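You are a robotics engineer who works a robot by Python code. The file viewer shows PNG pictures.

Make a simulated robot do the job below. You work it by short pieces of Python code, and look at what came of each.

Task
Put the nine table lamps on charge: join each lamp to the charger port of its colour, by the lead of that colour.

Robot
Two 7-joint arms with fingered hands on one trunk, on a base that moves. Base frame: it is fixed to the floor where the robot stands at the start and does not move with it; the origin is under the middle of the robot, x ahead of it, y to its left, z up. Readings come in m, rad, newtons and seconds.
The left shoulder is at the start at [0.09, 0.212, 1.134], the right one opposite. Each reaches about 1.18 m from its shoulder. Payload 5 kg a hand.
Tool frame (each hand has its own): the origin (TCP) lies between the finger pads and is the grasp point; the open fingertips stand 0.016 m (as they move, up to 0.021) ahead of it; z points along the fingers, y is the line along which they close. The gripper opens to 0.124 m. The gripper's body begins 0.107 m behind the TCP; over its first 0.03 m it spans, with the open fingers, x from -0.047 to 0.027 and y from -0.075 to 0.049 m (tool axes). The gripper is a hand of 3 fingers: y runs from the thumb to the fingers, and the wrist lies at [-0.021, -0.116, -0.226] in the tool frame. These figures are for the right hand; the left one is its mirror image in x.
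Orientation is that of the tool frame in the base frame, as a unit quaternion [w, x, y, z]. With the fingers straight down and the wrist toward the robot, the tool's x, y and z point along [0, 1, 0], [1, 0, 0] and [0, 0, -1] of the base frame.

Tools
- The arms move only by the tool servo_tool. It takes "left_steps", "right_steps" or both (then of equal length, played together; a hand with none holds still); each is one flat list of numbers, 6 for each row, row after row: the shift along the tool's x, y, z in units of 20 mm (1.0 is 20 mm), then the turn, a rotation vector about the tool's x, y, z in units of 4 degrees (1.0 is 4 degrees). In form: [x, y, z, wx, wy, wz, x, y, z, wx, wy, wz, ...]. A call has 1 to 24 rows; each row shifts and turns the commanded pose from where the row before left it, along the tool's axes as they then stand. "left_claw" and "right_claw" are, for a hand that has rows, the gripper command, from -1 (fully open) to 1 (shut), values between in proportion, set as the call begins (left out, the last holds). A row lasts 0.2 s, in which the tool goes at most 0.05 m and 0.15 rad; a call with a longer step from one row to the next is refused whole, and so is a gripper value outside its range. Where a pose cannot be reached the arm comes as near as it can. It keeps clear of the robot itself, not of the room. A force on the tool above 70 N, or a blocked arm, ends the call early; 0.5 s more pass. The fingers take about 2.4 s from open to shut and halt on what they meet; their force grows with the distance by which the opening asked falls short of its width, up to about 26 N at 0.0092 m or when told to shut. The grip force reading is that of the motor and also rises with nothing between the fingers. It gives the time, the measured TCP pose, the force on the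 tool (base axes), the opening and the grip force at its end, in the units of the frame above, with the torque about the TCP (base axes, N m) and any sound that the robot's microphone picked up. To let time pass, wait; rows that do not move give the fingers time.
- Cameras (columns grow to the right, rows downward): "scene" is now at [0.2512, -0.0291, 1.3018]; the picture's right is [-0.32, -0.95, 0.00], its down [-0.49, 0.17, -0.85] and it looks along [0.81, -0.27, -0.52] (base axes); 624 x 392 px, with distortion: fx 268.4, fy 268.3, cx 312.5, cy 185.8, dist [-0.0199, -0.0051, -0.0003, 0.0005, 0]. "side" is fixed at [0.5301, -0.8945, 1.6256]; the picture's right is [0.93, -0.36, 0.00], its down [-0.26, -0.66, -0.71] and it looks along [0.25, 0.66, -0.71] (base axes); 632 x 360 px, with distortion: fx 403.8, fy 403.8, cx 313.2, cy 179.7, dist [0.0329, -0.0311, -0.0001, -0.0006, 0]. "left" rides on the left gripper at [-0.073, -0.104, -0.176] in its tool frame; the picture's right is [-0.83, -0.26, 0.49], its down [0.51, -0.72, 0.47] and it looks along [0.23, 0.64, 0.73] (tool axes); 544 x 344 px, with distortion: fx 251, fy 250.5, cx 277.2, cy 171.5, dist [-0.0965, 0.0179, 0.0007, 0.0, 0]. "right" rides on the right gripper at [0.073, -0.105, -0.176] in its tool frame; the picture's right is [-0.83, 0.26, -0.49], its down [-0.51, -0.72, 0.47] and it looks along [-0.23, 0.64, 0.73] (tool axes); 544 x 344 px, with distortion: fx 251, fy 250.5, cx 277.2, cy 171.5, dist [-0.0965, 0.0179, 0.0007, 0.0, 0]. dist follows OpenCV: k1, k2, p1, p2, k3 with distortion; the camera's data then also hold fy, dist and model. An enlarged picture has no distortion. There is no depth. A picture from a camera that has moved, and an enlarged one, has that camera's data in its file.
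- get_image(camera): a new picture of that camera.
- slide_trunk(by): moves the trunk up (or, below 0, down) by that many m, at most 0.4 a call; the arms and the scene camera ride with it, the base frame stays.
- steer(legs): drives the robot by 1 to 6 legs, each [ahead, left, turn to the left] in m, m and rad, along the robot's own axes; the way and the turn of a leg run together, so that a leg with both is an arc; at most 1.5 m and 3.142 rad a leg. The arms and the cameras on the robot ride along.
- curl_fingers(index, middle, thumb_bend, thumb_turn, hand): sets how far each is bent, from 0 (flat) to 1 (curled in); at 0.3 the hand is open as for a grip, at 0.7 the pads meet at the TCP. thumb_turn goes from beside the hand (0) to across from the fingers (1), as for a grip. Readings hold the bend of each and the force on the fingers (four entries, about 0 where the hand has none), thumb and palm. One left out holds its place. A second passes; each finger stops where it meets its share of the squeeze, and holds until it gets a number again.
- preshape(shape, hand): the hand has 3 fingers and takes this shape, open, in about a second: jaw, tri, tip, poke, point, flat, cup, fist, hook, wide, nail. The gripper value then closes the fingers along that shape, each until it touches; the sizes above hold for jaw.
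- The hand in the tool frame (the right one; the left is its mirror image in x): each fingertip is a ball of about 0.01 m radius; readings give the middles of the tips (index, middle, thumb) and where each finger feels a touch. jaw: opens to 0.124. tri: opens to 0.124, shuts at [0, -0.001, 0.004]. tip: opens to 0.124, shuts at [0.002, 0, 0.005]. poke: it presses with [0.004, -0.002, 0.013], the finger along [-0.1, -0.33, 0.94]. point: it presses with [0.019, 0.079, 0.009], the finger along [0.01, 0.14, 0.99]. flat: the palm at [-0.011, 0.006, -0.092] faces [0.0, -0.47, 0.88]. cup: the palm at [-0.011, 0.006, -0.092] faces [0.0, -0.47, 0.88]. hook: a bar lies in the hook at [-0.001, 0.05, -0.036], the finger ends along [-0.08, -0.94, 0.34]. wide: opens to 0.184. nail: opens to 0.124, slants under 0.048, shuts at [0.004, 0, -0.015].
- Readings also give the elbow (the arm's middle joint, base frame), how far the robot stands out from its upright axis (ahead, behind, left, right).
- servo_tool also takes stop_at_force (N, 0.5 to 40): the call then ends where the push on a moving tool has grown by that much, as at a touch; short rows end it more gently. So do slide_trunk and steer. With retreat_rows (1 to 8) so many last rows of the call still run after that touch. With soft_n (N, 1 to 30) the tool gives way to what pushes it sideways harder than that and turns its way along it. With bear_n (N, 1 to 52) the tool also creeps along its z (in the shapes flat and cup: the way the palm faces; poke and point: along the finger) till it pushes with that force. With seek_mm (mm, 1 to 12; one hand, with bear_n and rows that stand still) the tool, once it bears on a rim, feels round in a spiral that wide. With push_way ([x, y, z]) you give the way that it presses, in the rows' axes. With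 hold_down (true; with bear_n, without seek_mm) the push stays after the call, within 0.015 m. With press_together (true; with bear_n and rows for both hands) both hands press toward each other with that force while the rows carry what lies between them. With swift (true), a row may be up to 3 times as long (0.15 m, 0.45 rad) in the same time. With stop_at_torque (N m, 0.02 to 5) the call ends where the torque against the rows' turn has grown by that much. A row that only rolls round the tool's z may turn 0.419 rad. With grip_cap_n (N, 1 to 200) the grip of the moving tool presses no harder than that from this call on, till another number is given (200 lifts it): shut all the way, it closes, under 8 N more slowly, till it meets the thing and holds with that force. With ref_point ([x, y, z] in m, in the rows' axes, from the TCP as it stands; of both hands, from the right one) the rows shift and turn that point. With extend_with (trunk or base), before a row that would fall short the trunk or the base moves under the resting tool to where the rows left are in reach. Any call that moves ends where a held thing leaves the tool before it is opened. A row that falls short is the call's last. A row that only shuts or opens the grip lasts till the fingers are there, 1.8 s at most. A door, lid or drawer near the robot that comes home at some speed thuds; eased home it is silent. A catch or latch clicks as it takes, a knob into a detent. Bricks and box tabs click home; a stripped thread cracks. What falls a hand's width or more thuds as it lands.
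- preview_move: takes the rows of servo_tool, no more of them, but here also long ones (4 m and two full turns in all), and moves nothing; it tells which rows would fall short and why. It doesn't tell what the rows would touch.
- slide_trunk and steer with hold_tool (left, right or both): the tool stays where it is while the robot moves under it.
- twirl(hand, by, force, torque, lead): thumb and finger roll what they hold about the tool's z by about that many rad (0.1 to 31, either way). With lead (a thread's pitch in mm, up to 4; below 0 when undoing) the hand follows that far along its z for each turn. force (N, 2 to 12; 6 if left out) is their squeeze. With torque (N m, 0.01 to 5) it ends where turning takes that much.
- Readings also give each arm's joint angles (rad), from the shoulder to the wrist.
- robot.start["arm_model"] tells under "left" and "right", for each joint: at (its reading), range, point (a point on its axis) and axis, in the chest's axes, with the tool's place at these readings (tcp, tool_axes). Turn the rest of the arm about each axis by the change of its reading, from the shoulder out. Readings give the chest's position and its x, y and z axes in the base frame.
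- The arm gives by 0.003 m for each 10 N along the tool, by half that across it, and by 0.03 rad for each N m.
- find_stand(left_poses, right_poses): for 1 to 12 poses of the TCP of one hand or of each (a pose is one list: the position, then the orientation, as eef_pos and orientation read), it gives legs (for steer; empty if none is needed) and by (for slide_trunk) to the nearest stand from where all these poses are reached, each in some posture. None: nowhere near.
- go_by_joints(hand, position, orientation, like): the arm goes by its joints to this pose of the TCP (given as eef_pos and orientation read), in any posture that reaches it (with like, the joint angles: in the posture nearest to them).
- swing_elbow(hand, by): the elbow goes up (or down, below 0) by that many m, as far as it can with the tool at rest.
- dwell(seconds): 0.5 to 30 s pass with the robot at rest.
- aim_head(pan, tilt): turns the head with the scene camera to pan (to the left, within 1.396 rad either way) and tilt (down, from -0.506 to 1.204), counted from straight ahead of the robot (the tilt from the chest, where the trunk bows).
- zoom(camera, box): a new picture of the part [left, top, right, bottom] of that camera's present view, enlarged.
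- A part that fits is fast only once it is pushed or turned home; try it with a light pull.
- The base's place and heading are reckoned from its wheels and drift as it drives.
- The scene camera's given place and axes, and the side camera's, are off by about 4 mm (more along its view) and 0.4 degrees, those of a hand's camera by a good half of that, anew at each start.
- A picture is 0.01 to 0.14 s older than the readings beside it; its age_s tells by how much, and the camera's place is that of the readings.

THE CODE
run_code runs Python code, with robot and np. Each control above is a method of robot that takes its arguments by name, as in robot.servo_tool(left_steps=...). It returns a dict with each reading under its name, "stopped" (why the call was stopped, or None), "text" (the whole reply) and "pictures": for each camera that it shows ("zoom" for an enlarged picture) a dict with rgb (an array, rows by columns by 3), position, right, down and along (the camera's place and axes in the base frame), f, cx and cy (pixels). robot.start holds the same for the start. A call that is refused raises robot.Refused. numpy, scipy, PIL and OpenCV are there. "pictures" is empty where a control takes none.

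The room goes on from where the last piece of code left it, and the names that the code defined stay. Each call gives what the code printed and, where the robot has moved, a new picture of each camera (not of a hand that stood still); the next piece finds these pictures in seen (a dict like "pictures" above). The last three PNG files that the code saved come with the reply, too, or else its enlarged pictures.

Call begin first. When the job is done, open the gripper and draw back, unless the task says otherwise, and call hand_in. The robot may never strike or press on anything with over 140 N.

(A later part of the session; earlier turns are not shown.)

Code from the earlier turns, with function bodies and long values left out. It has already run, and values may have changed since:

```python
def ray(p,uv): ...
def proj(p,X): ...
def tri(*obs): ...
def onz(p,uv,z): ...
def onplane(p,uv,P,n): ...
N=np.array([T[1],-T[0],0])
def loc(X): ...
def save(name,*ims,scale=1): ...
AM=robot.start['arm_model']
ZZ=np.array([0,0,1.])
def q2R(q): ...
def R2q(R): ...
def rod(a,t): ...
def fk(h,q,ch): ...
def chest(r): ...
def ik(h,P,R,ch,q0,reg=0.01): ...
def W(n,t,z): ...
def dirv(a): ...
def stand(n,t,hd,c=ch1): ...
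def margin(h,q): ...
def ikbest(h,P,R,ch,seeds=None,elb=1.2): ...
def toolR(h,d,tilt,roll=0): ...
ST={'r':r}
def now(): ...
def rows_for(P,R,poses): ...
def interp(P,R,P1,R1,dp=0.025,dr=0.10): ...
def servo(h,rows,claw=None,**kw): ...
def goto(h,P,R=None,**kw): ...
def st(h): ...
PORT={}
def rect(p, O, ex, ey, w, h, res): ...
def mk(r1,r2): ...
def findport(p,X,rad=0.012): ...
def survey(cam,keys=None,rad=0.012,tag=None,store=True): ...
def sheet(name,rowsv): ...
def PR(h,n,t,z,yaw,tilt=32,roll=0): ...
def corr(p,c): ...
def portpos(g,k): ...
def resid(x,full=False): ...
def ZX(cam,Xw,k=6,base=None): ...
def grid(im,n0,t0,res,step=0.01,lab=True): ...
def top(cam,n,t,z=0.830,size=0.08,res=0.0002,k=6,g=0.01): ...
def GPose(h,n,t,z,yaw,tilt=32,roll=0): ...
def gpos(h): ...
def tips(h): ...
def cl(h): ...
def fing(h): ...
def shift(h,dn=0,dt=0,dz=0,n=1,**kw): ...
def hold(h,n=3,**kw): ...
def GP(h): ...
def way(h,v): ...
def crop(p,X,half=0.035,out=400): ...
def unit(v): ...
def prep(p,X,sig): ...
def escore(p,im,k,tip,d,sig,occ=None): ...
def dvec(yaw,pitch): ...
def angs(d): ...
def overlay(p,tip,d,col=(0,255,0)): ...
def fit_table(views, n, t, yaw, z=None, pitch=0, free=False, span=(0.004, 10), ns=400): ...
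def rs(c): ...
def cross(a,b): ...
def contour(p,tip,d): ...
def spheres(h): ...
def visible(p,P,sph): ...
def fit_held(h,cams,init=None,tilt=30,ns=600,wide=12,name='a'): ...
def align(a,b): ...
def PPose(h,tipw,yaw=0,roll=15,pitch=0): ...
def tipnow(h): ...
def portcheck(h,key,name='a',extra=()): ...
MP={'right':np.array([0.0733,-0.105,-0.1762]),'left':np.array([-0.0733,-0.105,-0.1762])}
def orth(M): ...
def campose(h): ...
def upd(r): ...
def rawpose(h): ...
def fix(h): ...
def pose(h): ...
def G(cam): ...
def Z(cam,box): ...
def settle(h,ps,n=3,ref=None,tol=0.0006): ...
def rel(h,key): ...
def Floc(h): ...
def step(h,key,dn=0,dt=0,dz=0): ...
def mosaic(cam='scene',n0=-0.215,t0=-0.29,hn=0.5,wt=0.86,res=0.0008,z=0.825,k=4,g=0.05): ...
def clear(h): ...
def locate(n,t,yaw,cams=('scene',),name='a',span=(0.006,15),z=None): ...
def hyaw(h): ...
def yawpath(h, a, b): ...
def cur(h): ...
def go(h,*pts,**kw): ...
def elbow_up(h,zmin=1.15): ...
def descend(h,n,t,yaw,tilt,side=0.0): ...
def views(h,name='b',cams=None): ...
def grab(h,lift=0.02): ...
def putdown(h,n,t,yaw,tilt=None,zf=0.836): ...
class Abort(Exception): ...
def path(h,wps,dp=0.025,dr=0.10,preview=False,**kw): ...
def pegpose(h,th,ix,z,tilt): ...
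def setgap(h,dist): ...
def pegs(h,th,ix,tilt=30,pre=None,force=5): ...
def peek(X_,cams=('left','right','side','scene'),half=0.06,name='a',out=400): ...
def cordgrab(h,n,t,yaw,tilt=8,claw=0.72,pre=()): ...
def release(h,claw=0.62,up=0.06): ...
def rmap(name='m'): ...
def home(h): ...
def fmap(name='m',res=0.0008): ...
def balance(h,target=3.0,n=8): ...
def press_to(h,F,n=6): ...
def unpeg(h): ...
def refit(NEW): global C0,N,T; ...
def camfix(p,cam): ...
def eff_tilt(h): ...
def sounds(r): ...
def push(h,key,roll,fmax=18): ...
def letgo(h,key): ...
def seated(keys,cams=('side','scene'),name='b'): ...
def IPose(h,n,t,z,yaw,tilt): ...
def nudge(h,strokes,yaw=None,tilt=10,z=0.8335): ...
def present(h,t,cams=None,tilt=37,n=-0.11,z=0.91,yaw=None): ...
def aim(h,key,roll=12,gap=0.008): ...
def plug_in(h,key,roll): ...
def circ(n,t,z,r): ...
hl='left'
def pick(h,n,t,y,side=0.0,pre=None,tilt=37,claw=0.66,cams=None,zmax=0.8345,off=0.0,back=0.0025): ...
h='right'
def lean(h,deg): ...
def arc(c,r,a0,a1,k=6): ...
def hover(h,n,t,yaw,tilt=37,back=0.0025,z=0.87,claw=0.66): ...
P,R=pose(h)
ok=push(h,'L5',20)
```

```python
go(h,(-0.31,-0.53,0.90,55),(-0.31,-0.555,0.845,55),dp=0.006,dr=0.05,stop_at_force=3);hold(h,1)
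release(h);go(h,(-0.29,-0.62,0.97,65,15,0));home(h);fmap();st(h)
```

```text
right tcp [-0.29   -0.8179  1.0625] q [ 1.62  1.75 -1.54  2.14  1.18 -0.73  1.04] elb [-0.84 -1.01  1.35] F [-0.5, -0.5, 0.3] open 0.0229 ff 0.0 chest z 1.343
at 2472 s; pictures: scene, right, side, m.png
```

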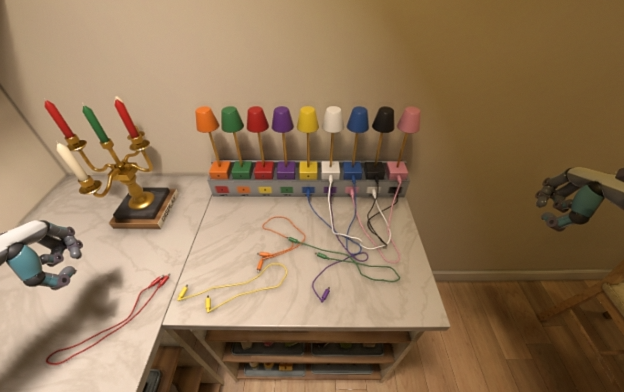

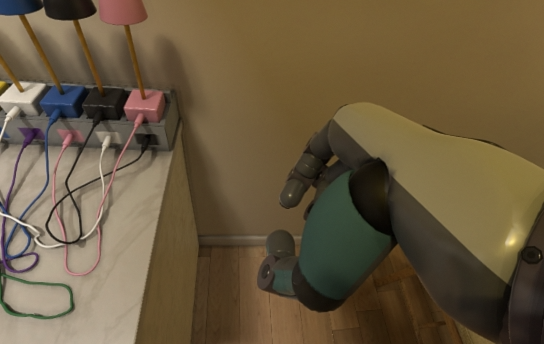

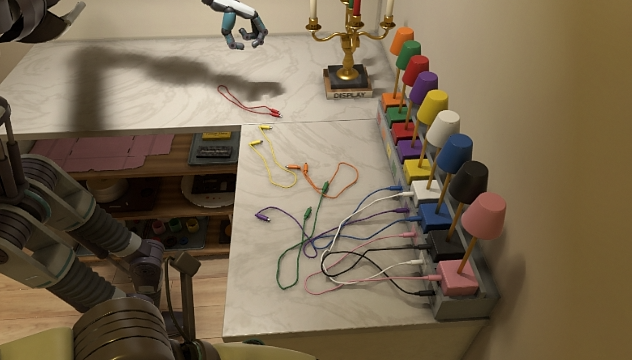

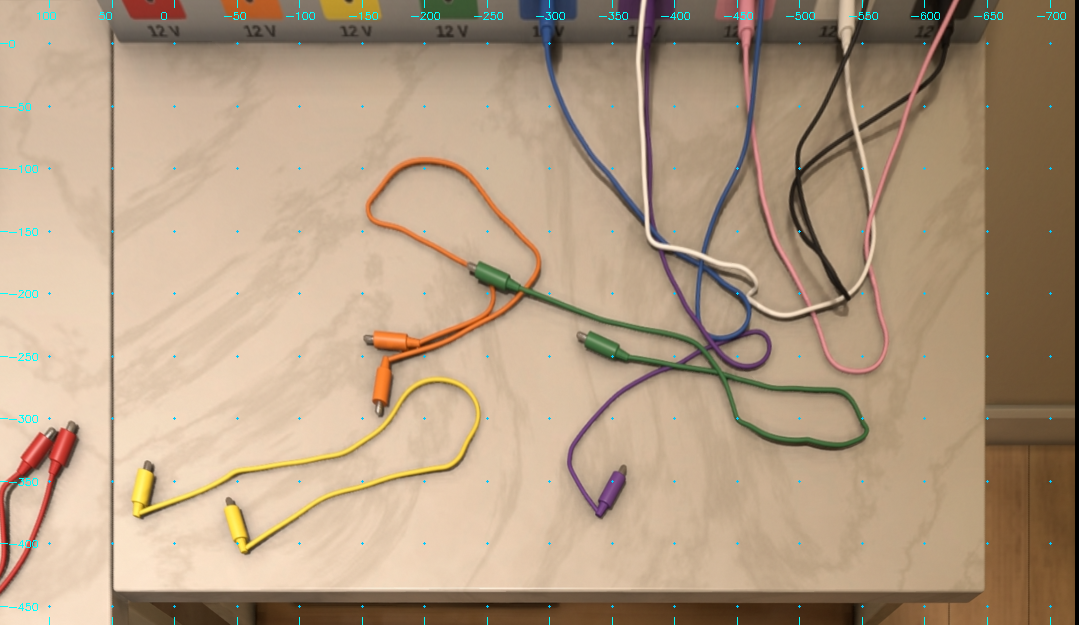

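```python
cordgrab(hl,-0.151,-0.188,-118,tilt=8,pre=[(-0.33,0.0,0.98,-90,15,0)])
go(hl,(-0.15,-0.10,0.86,-115),(-0.18,-0.02,0.90,-110),dp=0.006,dr=0.05,stop_at_force=3);hold(hl,2);print(Floc(hl),cl(hl))
peek(W(-0.22,-0.12,0.84),cams=('left','scene','side'),half=0.16,out=420,name='b');
```

```text
STOPPED stopped in row 16 (left hand): the force on the tool changed by as much as was asked; the commanded pose now lies on the row's line, as far along as t
down at [-0.1515 -0.1893  0.8301]
tips [-0.005, 0.0189, -0.0142] [-0.0033, -0.0199, -0.016] ff [0.3, 0.1, 0.0, 0.0, 2.4, 0.1] touch [[-0.0039, 0.0194, -0.0051], None, [0.0031, -0.0116, -0.0059]] open 0.0172 grip 0.1 F [-0.26, 0.02, 2.8]
[0.1 0.1 0.2] {'table': 0.188, 'lamps': 0.191, 'candles': 0.072, 'shelf': 0.146}
at 2502 s; pictures: scene, left, side, a.png, b.png
```

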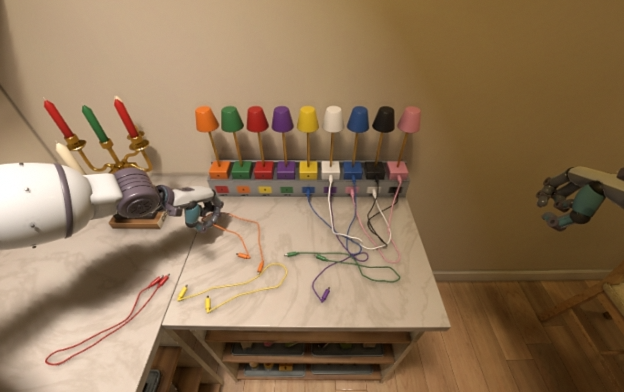

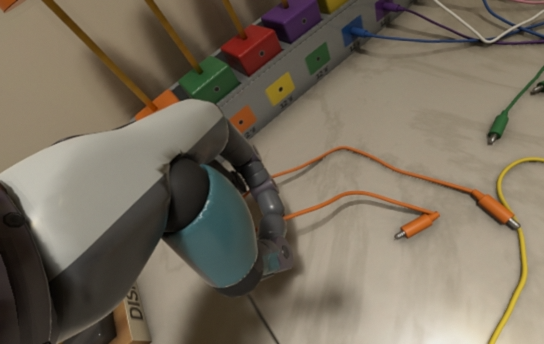

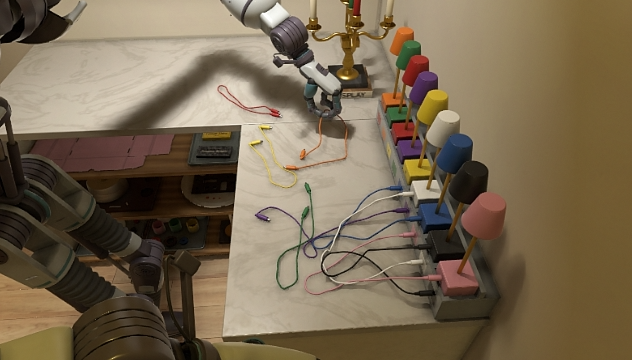

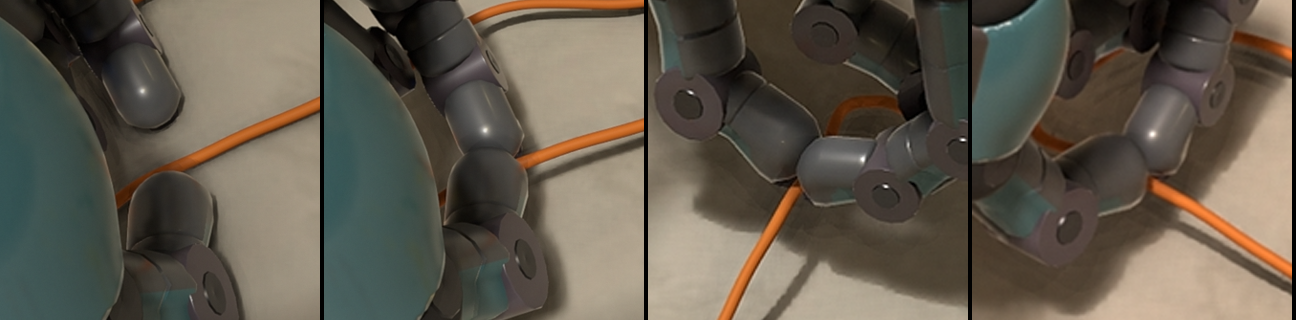

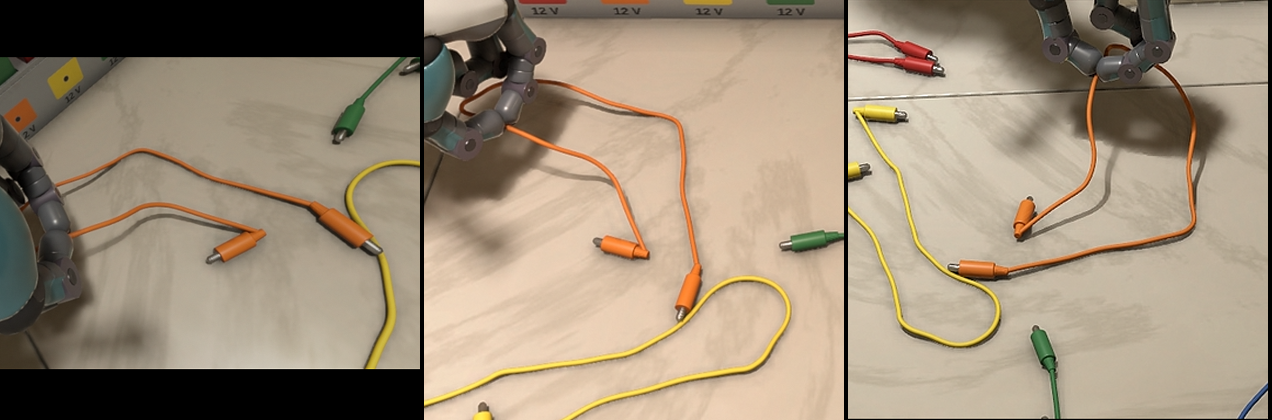

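```python
go(hl,(-0.19,0.04,0.89,-95),dp=0.006,dr=0.05);print(cl(hl))
go(hl,(-0.185,0.09,0.845,-85),dp=0.006,dr=0.05);print(cl(hl))
release(hl,up=0.05);go(hl,(-0.30,0.10,0.94,-80,15,0));home(hl);fmap()
```

```text
{'table': 0.18, 'lamps': 0.22, 'candles': 0.073, 'shelf': 0.143}
{'table': 0.136, 'lamps': 0.232, 'candles': 0.058, 'shelf': 0.156}
at 2514 s; pictures: scene, left, side, m.png
```

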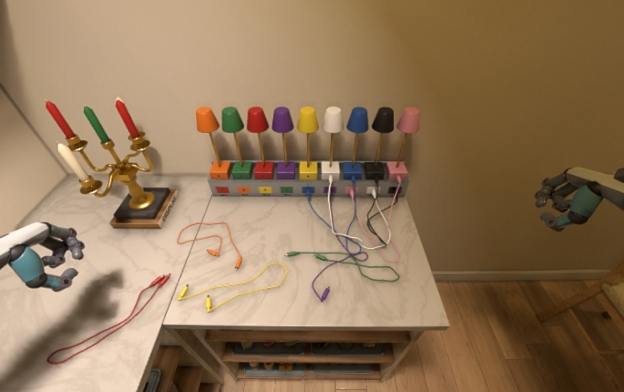

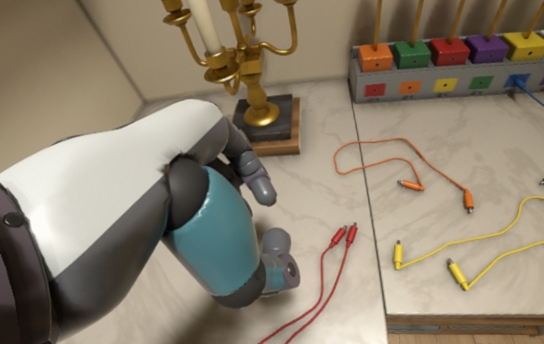

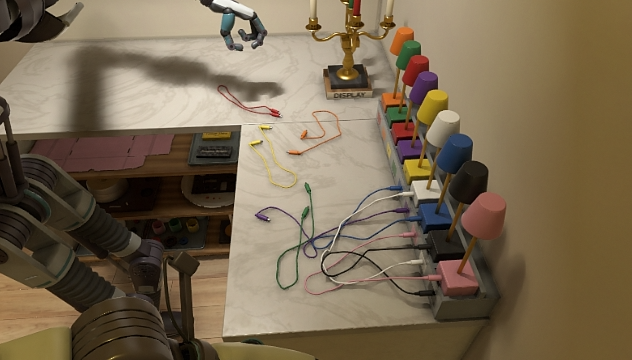

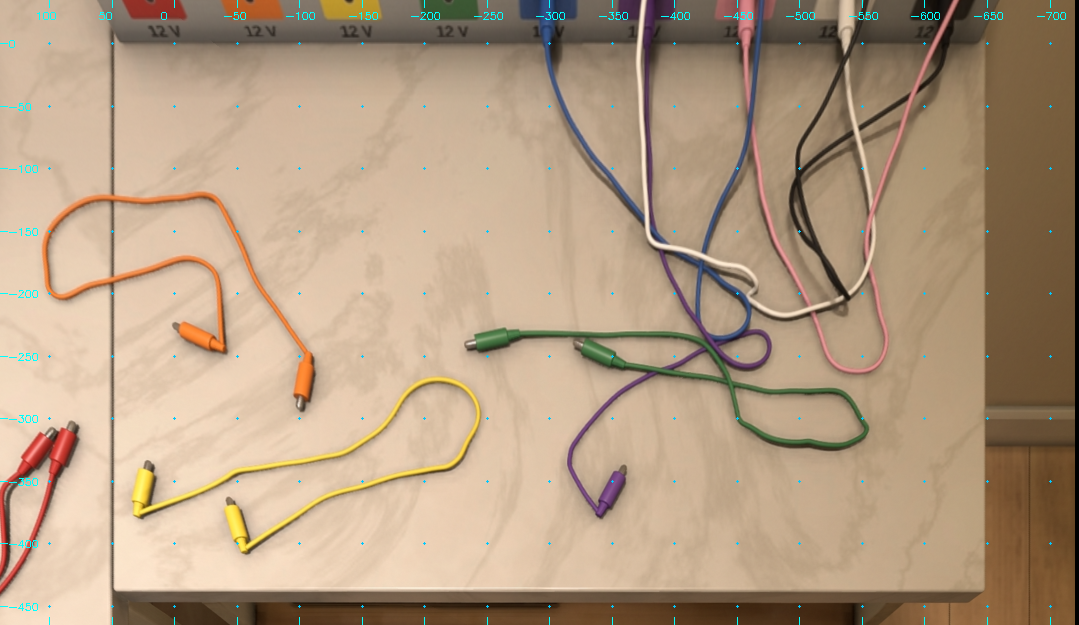

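```python
if ST['r']['right_elbow'][2]>1.25: upd(robot.swing_elbow(hand='right',by=-0.1))
ok=pick(h,-0.239,-0.254,102,pre=[(-0.28,-0.58,1.0,90,25,0),(-0.26,-0.35,0.97,100,35,0)],tilt=37,back=0.003);print(ok)
if ok:
    go(h,(-0.24,-0.17,0.90,90,37,0),(-0.16,-0.17,0.92,55,37,0),dp=0.008,dr=0.06,stop_at_force=3)
    present(h,float(loc(PORT['C3'])[1]),tilt=37,n=-0.11,z=0.91,cams=[h,'side'],yaw=15);st(h)
```

```text
plug middle [-0.2392 -0.2536] yaw 106.1 score 46
right tcp [-0.2398 -0.2511  0.8584] q [ 1.54  0.71 -1.9   1.92  0.39 -0.44  1.84] elb [-0.43 -0.82  1.21] F [0.2, -0.9, -0.3] open 0.0227 ff 0.0 chest z 1.3425
{'table': 0.118, 'lamps': 0.235, 'candles': 0.483, 'shelf': 0.874}
STOPPED stopped in row 16 (right hand): the force on the tool changed by as much as was asked; the commanded pose now lies on the row's line, as far along as 
down at [-0.2384 -0.257   0.8307]
tips [0.0052, 0.0211, -0.0143] [0.0031, -0.021, -0.0158] ff [0.1, 0.0, 0.0, 0.0, 2.5, 0.0] touch [None, None, [-0.003, -0.0226, -0.0059]] open 0.0216 grip 0.1 F [-0.01, -0.02, 1.9]
tips [0.0063, 0.011, -0.0141] [0.003, -0.015, -0.0158] ff [10.2, 0.0, 0.0, 0.0, 10.1, 0.0] touch [[0.0037, 0.0036, -0.0074], None, [0.0035, -0.0067, -0.0082]] open 0.003 grip 11.9 F [0.3, 0.2, -0.04]
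True
held: along 25.6 mm, off -0.2 -1.0 mm, yaw -2.1, droop -7.4 deg; tip [-0.0846 -0.2151  0.911 ] [15.3 12.3] 72.9
eff tilt 24.6
right tcp [-0.1038 -0.2219  0.8953] q [ 1.38  0.23 -1.56  1.62  0.39 -1.8   2.92] elb [-0.38 -0.6   1.12] F [0.3, -0.2, 0.7] open 0.0021 ff 11.9 chest z 1.3442
at 2553 s; pictures: scene, right, side, a.png, b.png, c.png
```

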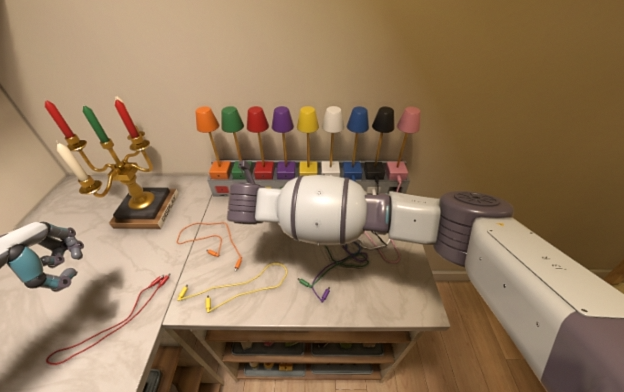

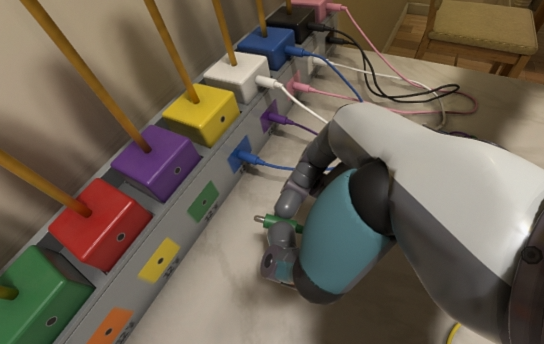

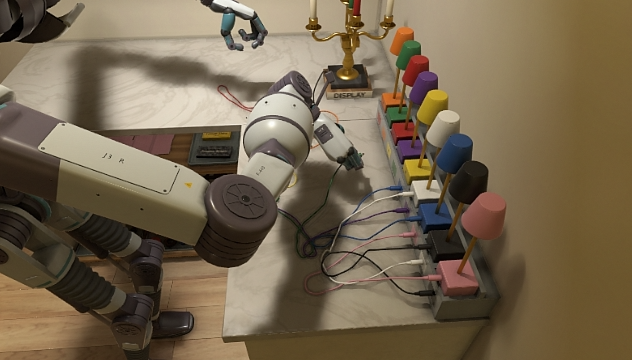

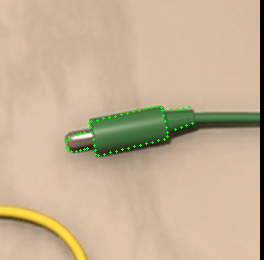

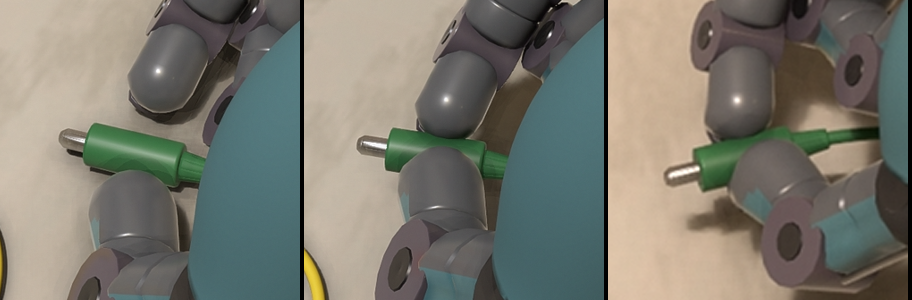

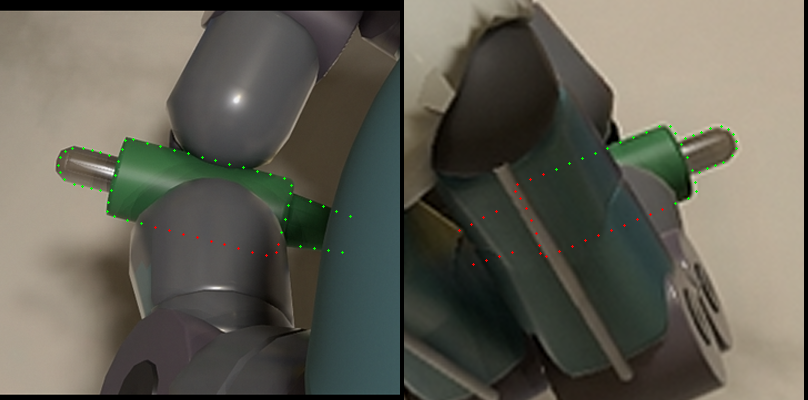

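```python
def chk(h,key,rolls):
    for r in rolls:
        w=[PPose(h,PORT[key]-0.035*N+0.006*ZZ,0,r),PPose(h,PORT[key]-0.008*N,0,r),PPose(h,PORT[key]+0.014*N,0,r)]
        P,R=w[-1];print(r,'cam',loc(P+R@MP[h]).round(3),path(h,w,preview=True).split('\n')[0][:200])
chk(h,'C3',(12,16,20,25))
```

```text
12 cam [-0.011 -0.161  1.056] every row is in reach
16 cam [-0.011 -0.175  1.06 ] every row is in reach
20 cam [-0.011 -0.189  1.063] every row is in reach
25 cam [-0.011 -0.207  1.065] every row is in reach
at 2553 s; pictures: scene, side
```

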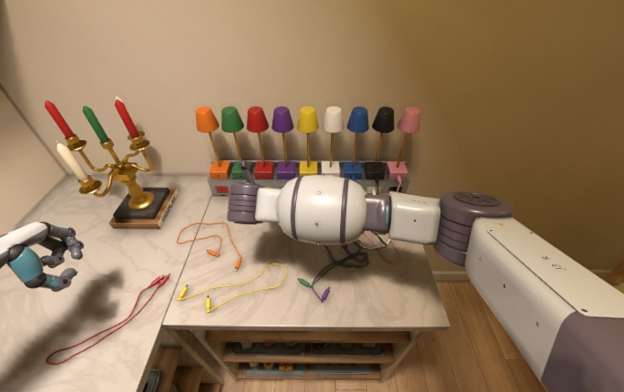

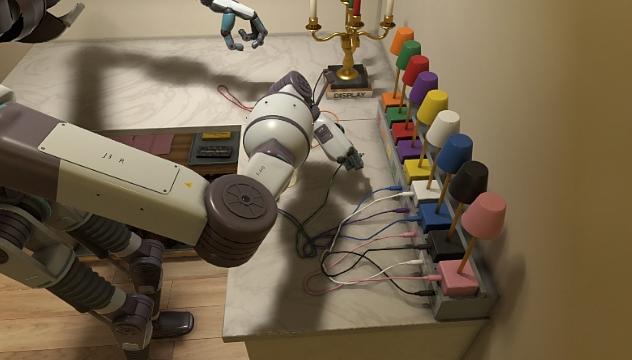

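```python
ok=plug_in(h,'C3',20)
if ok: seated(['C3','C4']);fmap()
```

```text
held: along 25.6 mm, off 0.4 0.4 mm, yaw -4.1, droop -4.3 deg; tip [-0.0063 -0.2229  0.8595] [0.2 4.7] 35.2
seen shift in hand (mm) [ 0.5 -0.   0.2]
tilt 24.6 cam [-0.0327 -0.1884  1.0631] rel [-8.2  0.3  0.1]
right tcp [-0.03   -0.2219  0.8478] q [ 1.34  0.12 -1.36  1.23  0.6  -1.67  2.88] elb [-0.38 -0.55  1.11] F [0.4, -0.5, -0.4] open 0.0021 ff 11.8 chest z 1.3431
{'table': 0.151, 'lamps': 0.012, 'candles': 0.232, 'shelf': 0.68}
[-1.4  0.7  0.2] F[ 0.2 -0.1 -0.2] 
[ 0.  -0.4 -0.5] F[-0.1  0.1  0.1] 
[0.5 0.9 0.3] F[-0.1 -0.3 -0.2] 
[ 2.3  1.  -0.1] F[-1.3 -0.4 -1. ] 
[ 3.5  1.3 -0.5] F[-1.5 -0.6 -1.1] 
[ 5.3 -0.3 -0.1] F[-2.7 -0.8 -1. ] 
[ 6.5  0.7 -1.6] F[-3.1 -0.7 -1.3] 
[ 7.1  0.1 -0.5] F[-2.1  0.8  0.3] 
[ 7.7  0.7 -0.3] F[-5.1  1.   1. ] 
[ 8.1  0.6 -0.1] F[-7.6  0.6 -0.2] 
[10.8  0.5  0.3] F[-5.9  1.8 -0.4] 
[10.9  0.6  0.3] F[-5.7  1.  -0.1] 
[11.5  0.  -0.5] F[-5.8  1.3 -0.1] heard: snap
[11.5  0.1 -0.6] F[-5.9  0.8 -0.4] 
[11.5  0.1 -0.6] F[-6.2  0.7 -0.4] 
[11.5  0.1 -0.6] F[-3.6  1.1  0. ] 
[10.4 -0.7 -0.8] F[-1.6  1.2 -0.5] 
[10.4 -0.3 -1.1] F[0.6 1.3 0.5] 
[10.6  0.5  0.2] F[ 1.   0.9 -0.7] 
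[10.6  0.4  0.1] F[ 1.4  0.5 -0.7] 
held a pull of 1.4 N
[11.8  0.5 -0. ] F[1.1 0.6 0.5] 
let go []
MISS right 0.0065 0.011 []
at 2602 s; pictures: scene, right, side, a.png, b.png, m.png
```

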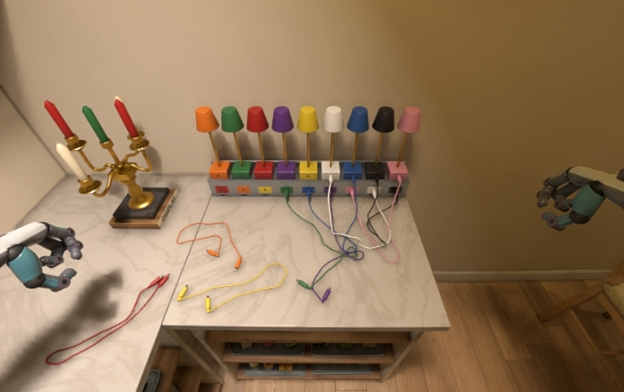

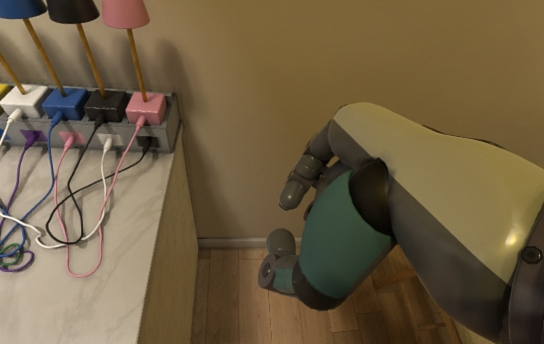

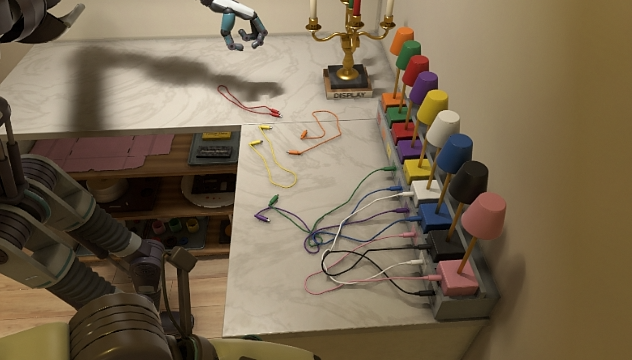

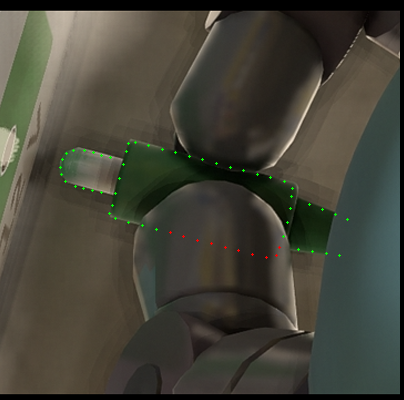

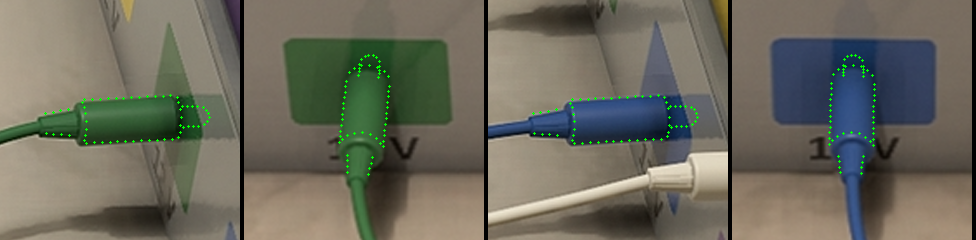

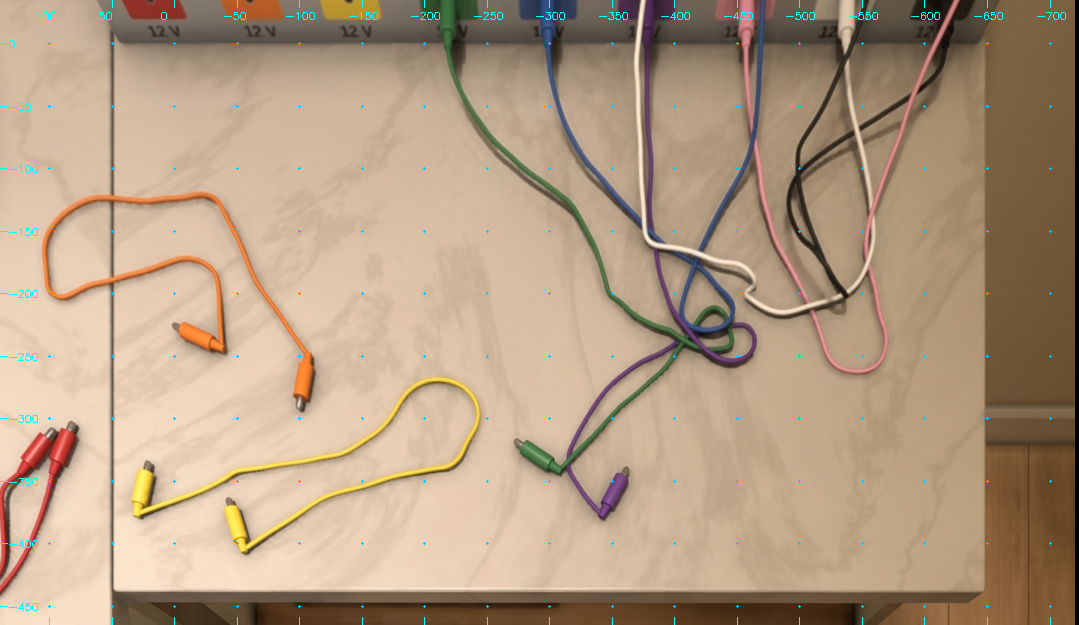

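```python
peek(W(-0.23,-0.42,0.832),cams=('scene','side'),half=0.06,out=560);
```

```text
at 2602 s; pictures: a.png
```

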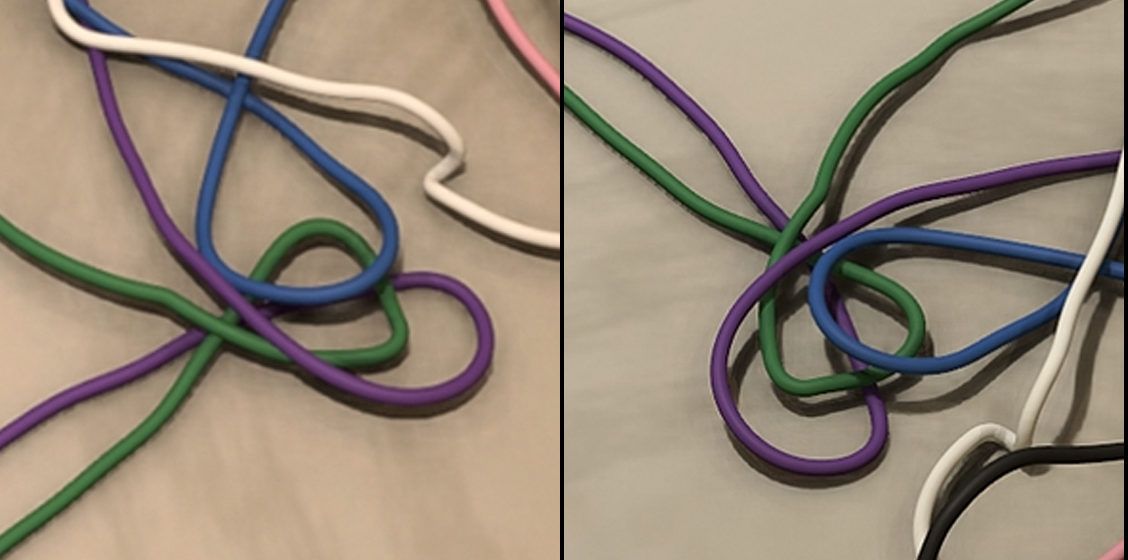

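```python
def prev(h,*pts):
    a=cur(h);w=[]
    for b in pts:
        b=np.array(list(b)+list(a[len(b):]),float);w+=yawpath(h,a,b);a=b
    return path(h,w,preview=True).split('fingertips')[0][:500]
print(prev(hl,(-0.30,0.10,0.97,-40,30,0),(-0.30,0.025,0.93,-8,37,0),(-0.357,0.025,0.87),(-0.357,0.025,0.83)))
print(prev(hl,(-0.30,0.10,0.97,-40,30,0),(-0.11,-0.148,0.91,-10,37,8),(-0.02,-0.148,0.86,0,25,12)))
print(AM['left'] if isinstance(AM,dict) else AM)
```

```text
every row is in reach
left 
every row is in reach
left 
{'at': [1.88513, 0.39916, -0.82345, 1.92073, 0.80756, -2.0101, 1.01386], 'range': [[-1.15192, 2.96706], [-0.40143, 2.56563], [-2.56563, 2.56563], [0.03491, 2.51327], [-2.86234, 2.86234], [-2.00713, 2.00713], [-3.00197, 3.00197]], 'point': [[0.02, 0.1279, 0.0], [0.02, 0.2117, 0.0], [0.1458, 0.2675, 0.0409], [0.4414, 0.3733, 0.1627], [0.4373, 0.2696, 0.265], [0.3642, 0.0389, 0.4429], [0.4162, 0.039, 0.4248]], 'axis': [[0.0, -1.0, 0.0], [-0.3092, 0.0, 0.951], [-0.8763, -0.3886, -0.2849], [0.478, -0.6263, -0.6159], [0.2433, 0.7681, -0.5923], [-0.2795, -0.5292, -0.8011], [-0.9441, -0.0004, 0.3297]], 'slides': [False, False, False, False, False, False, False], 'tcp': [0.5858, 0.0177, 0.3197], 'tool_axes': [[-0.0006, 1.0, -0.0006], [0.8315, 0.0008, 0.5556], [0.5556, -0.0001, -0.8315]]}
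at 2602 s; pictures: scene, side
```

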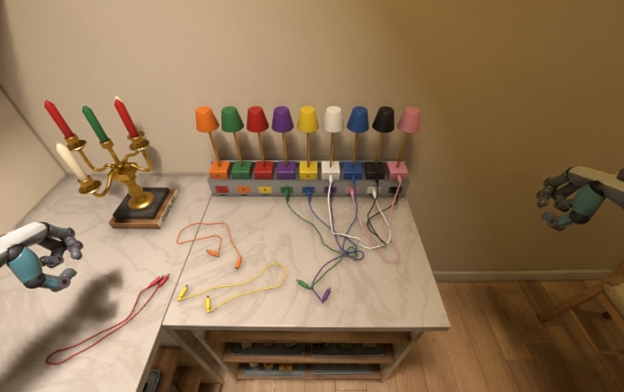

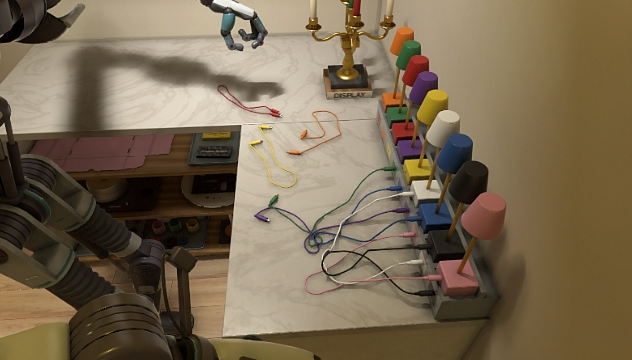

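```python
def sgo(h,*pts,zmin=1.02,step=0.05,**kw):
    """go in short pieces, keeping the elbow up"""
    for b in pts:
        a=cur(h);b=np.array(list(b)+list(a[len(b):]),float)
        k=max(1,int(np.ceil(max(np.linalg.norm(b[:3]-a[:3])/step,abs(b[3]-a[3])/14))))
        for i in range(1,k+1):
            go(h,tuple(a+(b-a)*i/k),**kw)
            if ST['r'][h+'_elbow'][2]<zmin+0.06: elbow_up(h,zmin+0.13)
            c=cl(h)
            if ST['r'][h+'_elbow'][2]<zmin or min(c['table'],c['candles'],c['shelf'])<0.035: st(h);raise Abort('clearance %s'%c)
    st(h);print(cl(h))
n,t,y=locate(-0.355,0.025,-8)
sgo(hl,(-0.32,0.09,0.96,-40,30,0),(-0.32,0.03,0.90,-15,37,0),(n,t,0.875,y,37,0))
```

```text
plug middle [-0.3575  0.0241] yaw -12.8 score 51
left tcp [-0.354   0.025   0.8619] q [ 1.19  1.21 -1.78  2.36  0.   -1.64  3.01] elb [-0.65  0.33  1.21] F [-0.3, -0.9, 0.7] open 0.0236 ff 0.1 chest z 1.3429
{'table': 0.121, 'lamps': 0.402, 'candles': 0.323, 'shelf': 0.221}
at 2608 s; pictures: scene, left, side, a.png
```

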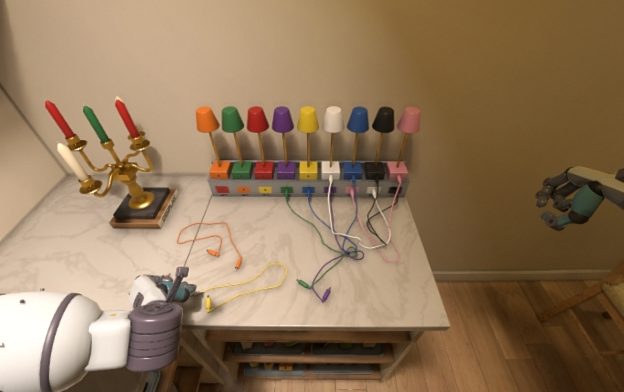

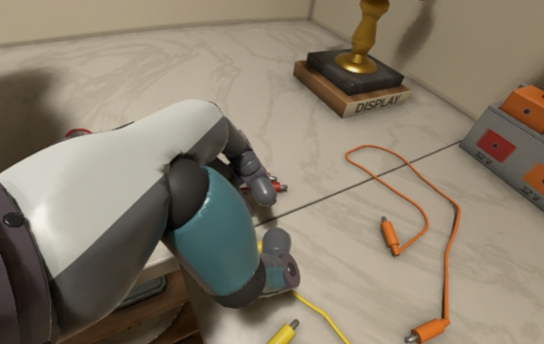

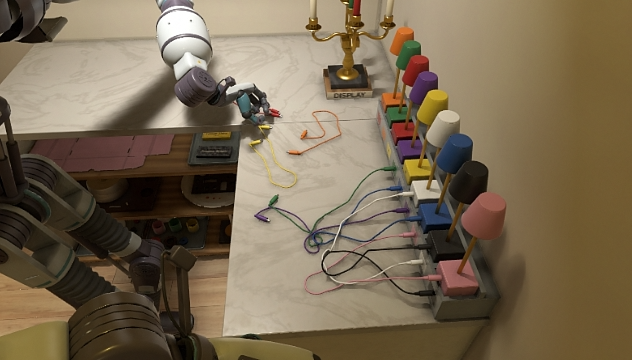

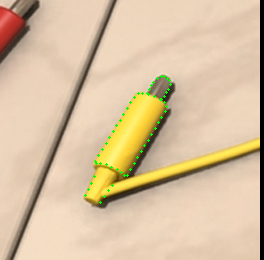

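```python
upd(robot.swing_elbow(hand=hl,by=-0.07));st(hl)
def pick2(h,n,t,y,tilt=37,side=0.0,off=0.0,back=0.0025,claw=0.66,zmax=0.8345):
    sg=1 if h=='right' else -1
    n,t,_=loc(W(n,t,0)+dirv(y+90*sg)*off-dirv(y)*back)
    hold(h,3,claw=claw);z=descend(h,n,t,y,tilt,side=side)
    ims=peek(W(*gpos(h)),cams=(h,),half=0.04,name=None,out=300);ok=False
    if z<zmax: ok=grab(h,0.03);ims+=peek(W(*gpos(h)),cams=(h,'side'),half=0.04,name=None,out=300)
    else: print('TOO HIGH, not closed');ims+=peek(W(*gpos(h)),cams=('scene','side'),half=0.04,name=None,out=300)
    save('b',*ims);st(h);return ok
ok=pick2(hl,n,t,y,off=-0.003,back=0.002);print(ok)
```

```text
left tcp [-0.3518  0.0244  0.86  ] q [ 0.55  1.17 -1.06  2.36 -0.09 -1.63  2.76] elb [-0.73  0.33  1.13] F [0.1, 0.0, 0.0] open 0.0236 ff 0.1 chest z 1.3445
STOPPED stopped in row 16 (left hand): the force on the tool changed by as much as was asked; the commanded pose now lies on the row's line, as far along as t
down at [-0.359   0.0255  0.8319]
tips [-0.0048, 0.0195, -0.0142] [-0.0032, -0.0219, -0.0171] ff [0.1, 0.0, 0.0, 0.1, 0.0, 0.0] touch None open 0.0211 grip 0.0 F [0.46, -0.15, 1.66]
tips [-0.0058, 0.0095, -0.0135] [-0.0027, -0.0146, -0.0161] ff [11.6, 0.0, 0.1, 0.1, 11.0, 0.1] touch [[-0.0035, 0.003, -0.0074], None, [-0.0052, -0.0076, -0.0078]] open 0.0015 grip 12.0 F [0.2, -0.03, -0.45]
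left tcp [-0.3528  0.0258  0.8459] q [ 0.51  1.16 -1.04  2.33 -0.13 -1.61  2.77] elb [-0.73  0.32  1.13] F [0.0, 0.4, -0.2] open 0.0017 ff 11.9 chest z 1.3445
True
at 2626 s; pictures: scene, left, side, b.png
```

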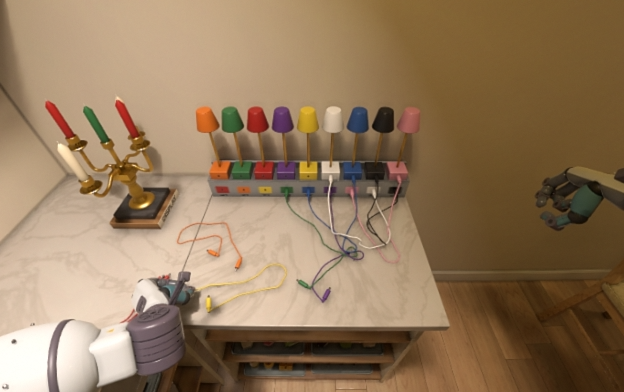

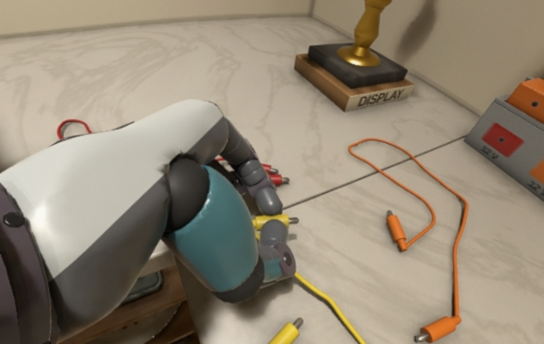

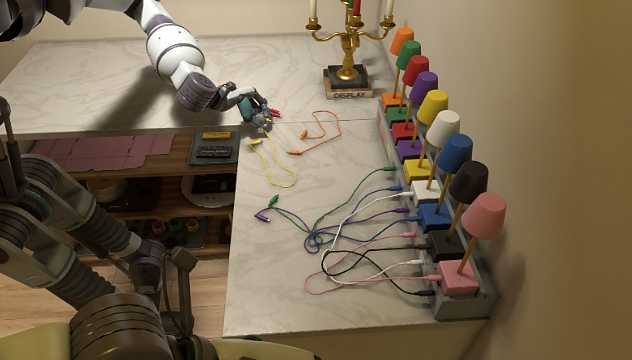

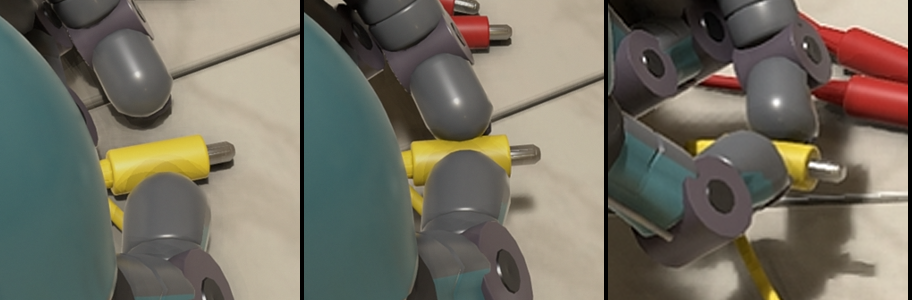

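```python
sgo(hl,(-0.30,0.02,0.92,-20,37,0),(-0.19,-0.03,0.96,-20,37,0),(-0.11,-0.12,0.96,-15,37,5),dp=0.01,dr=0.06)
present(hl,float(loc(PORT['C2'])[1]),tilt=37,n=-0.10,z=0.96,cams=[hl,'side','right'],yaw=-15);st(hl);print(cl(hl))
```

```text
left tcp [-0.1024 -0.1225  0.9431] q [ 1.18  0.75 -1.23  1.96  0.26 -1.68  2.59] elb [-0.51  0.2   1.12] F [-0.3, -0.7, 0.1] open 0.0007 ff 11.5 chest z 1.3442
{'table': 0.211, 'lamps': 0.152, 'candles': 0.184, 'shelf': 0.368}
held: along 23.4 mm, off -0.6 -0.5 mm, yaw -8.4, droop -1.8 deg; tip [-0.0778 -0.1591  0.9612] [-22.3   8. ] 86.0
eff tilt 30.2
left tcp [-0.0942 -0.15    0.9483] q [ 1.19  0.71 -1.21  1.93  0.3  -1.68  2.61] elb [-0.49  0.18  1.11] F [-0.1, -0.5, -0.3] open 0.0007 ff 11.3 chest z 1.3446
{'table': 0.215, 'lamps': 0.142, 'candles': 0.182, 'shelf': 0.382}
at 2640 s; pictures: scene, left, side, c.png
```

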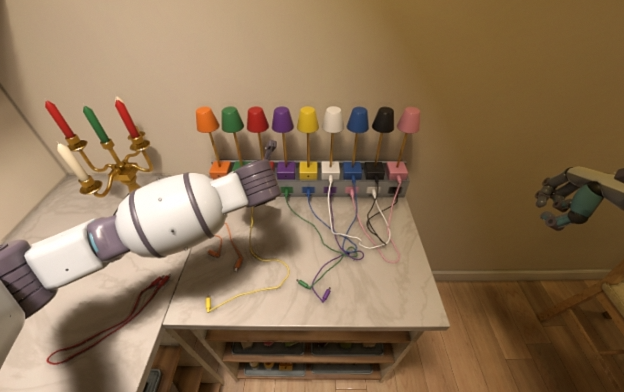

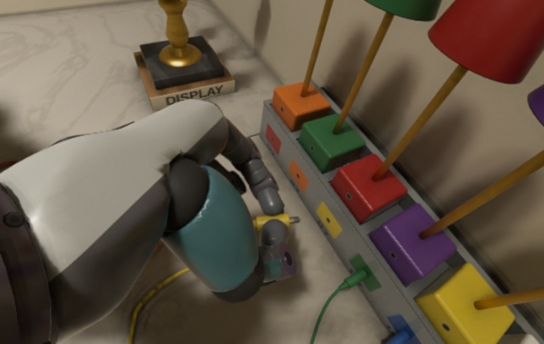

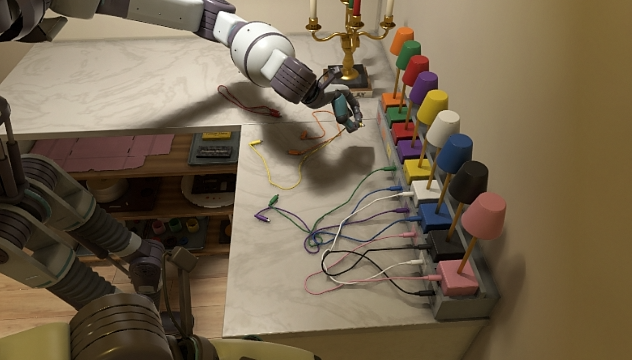

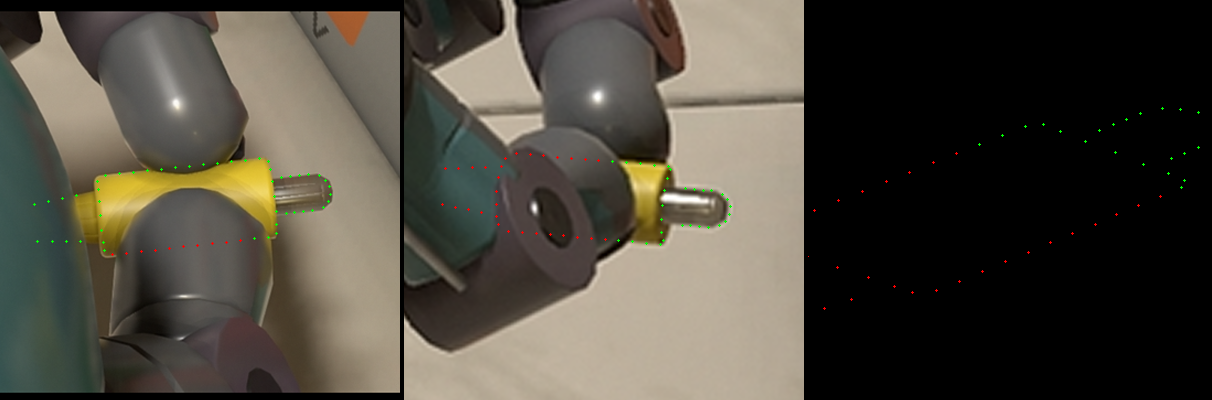

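```python
fit_held(hl,[hl,'side'],tilt=32,wide=15,name='c');chk(hl,'C2',(8,12,16))
path(hl,[PPose(hl,PORT['C2']-0.04*N+0.02*ZZ,0,12)],dp=0.008,dr=0.05);hold(hl,2);st(hl)
for k in ['C2','C3']:
    p=ZX(hl,PORT[k],5);Xf,s,vis=findport(p,PORT[k],0.012);print(k,((loc(Xf)-loc(PORT[k]))*1000).round(1),round(s,2))
ok=aim(hl,'C2',12);print(ok)
peek(PORT['C2']-0.008*N,cams=('side',hl),half=0.03,name='b',out=400);
```

```text
held: along 23.4 mm, off -0.5 -0.2 mm, yaw -8.9, droop -2.8 deg; tip [-0.0778 -0.1591  0.9614] [-22.6   9.1] 73.9
8 cam [-0.011 -0.225  1.051] every row is in reach
12 cam [-0.011 -0.212  1.056] every row is in reach
16 cam [-0.011 -0.198  1.06 ] every row is in reach
left tcp [-0.0628 -0.1482  0.8677] q [ 1.16  0.5  -1.15  1.59  0.4  -1.84  2.78] elb [-0.46  0.1   1.07] F [0.0, -0.2, -0.2] open 0.0007 ff 12.2 chest z 1.3448
C2 [ 0.  -0.4  1.4] 0.23
C3 [-0.   3.7  5.1] 0.25
held: along 22.6 mm, off -0.0 -0.1 mm, yaw -9.2, droop -7.2 deg; tip [-0.0069 -0.148   0.8619] [1.6 6.9] 36.4
seen shift in hand (mm) [-1.1  0.6  0. ]
tilt 29.2 cam [-0.0331 -0.2125  1.0567] rel [-8.9 -0.5  0.2]
left tcp [-0.028 -0.147  0.849] q [ 1.18  0.46 -1.16  1.46  0.4  -1.77  2.75] elb [-0.44  0.08  1.08] F [-1.1, -0.6, -0.4] open 0.0006 ff 11.4 chest z 1.3445
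{'table': 0.142, 'lamps': 0.014, 'candles': 0.173, 'shelf': 0.465}
True
at 2649 s; pictures: scene, left, side, c.png, a.png, b.png
```

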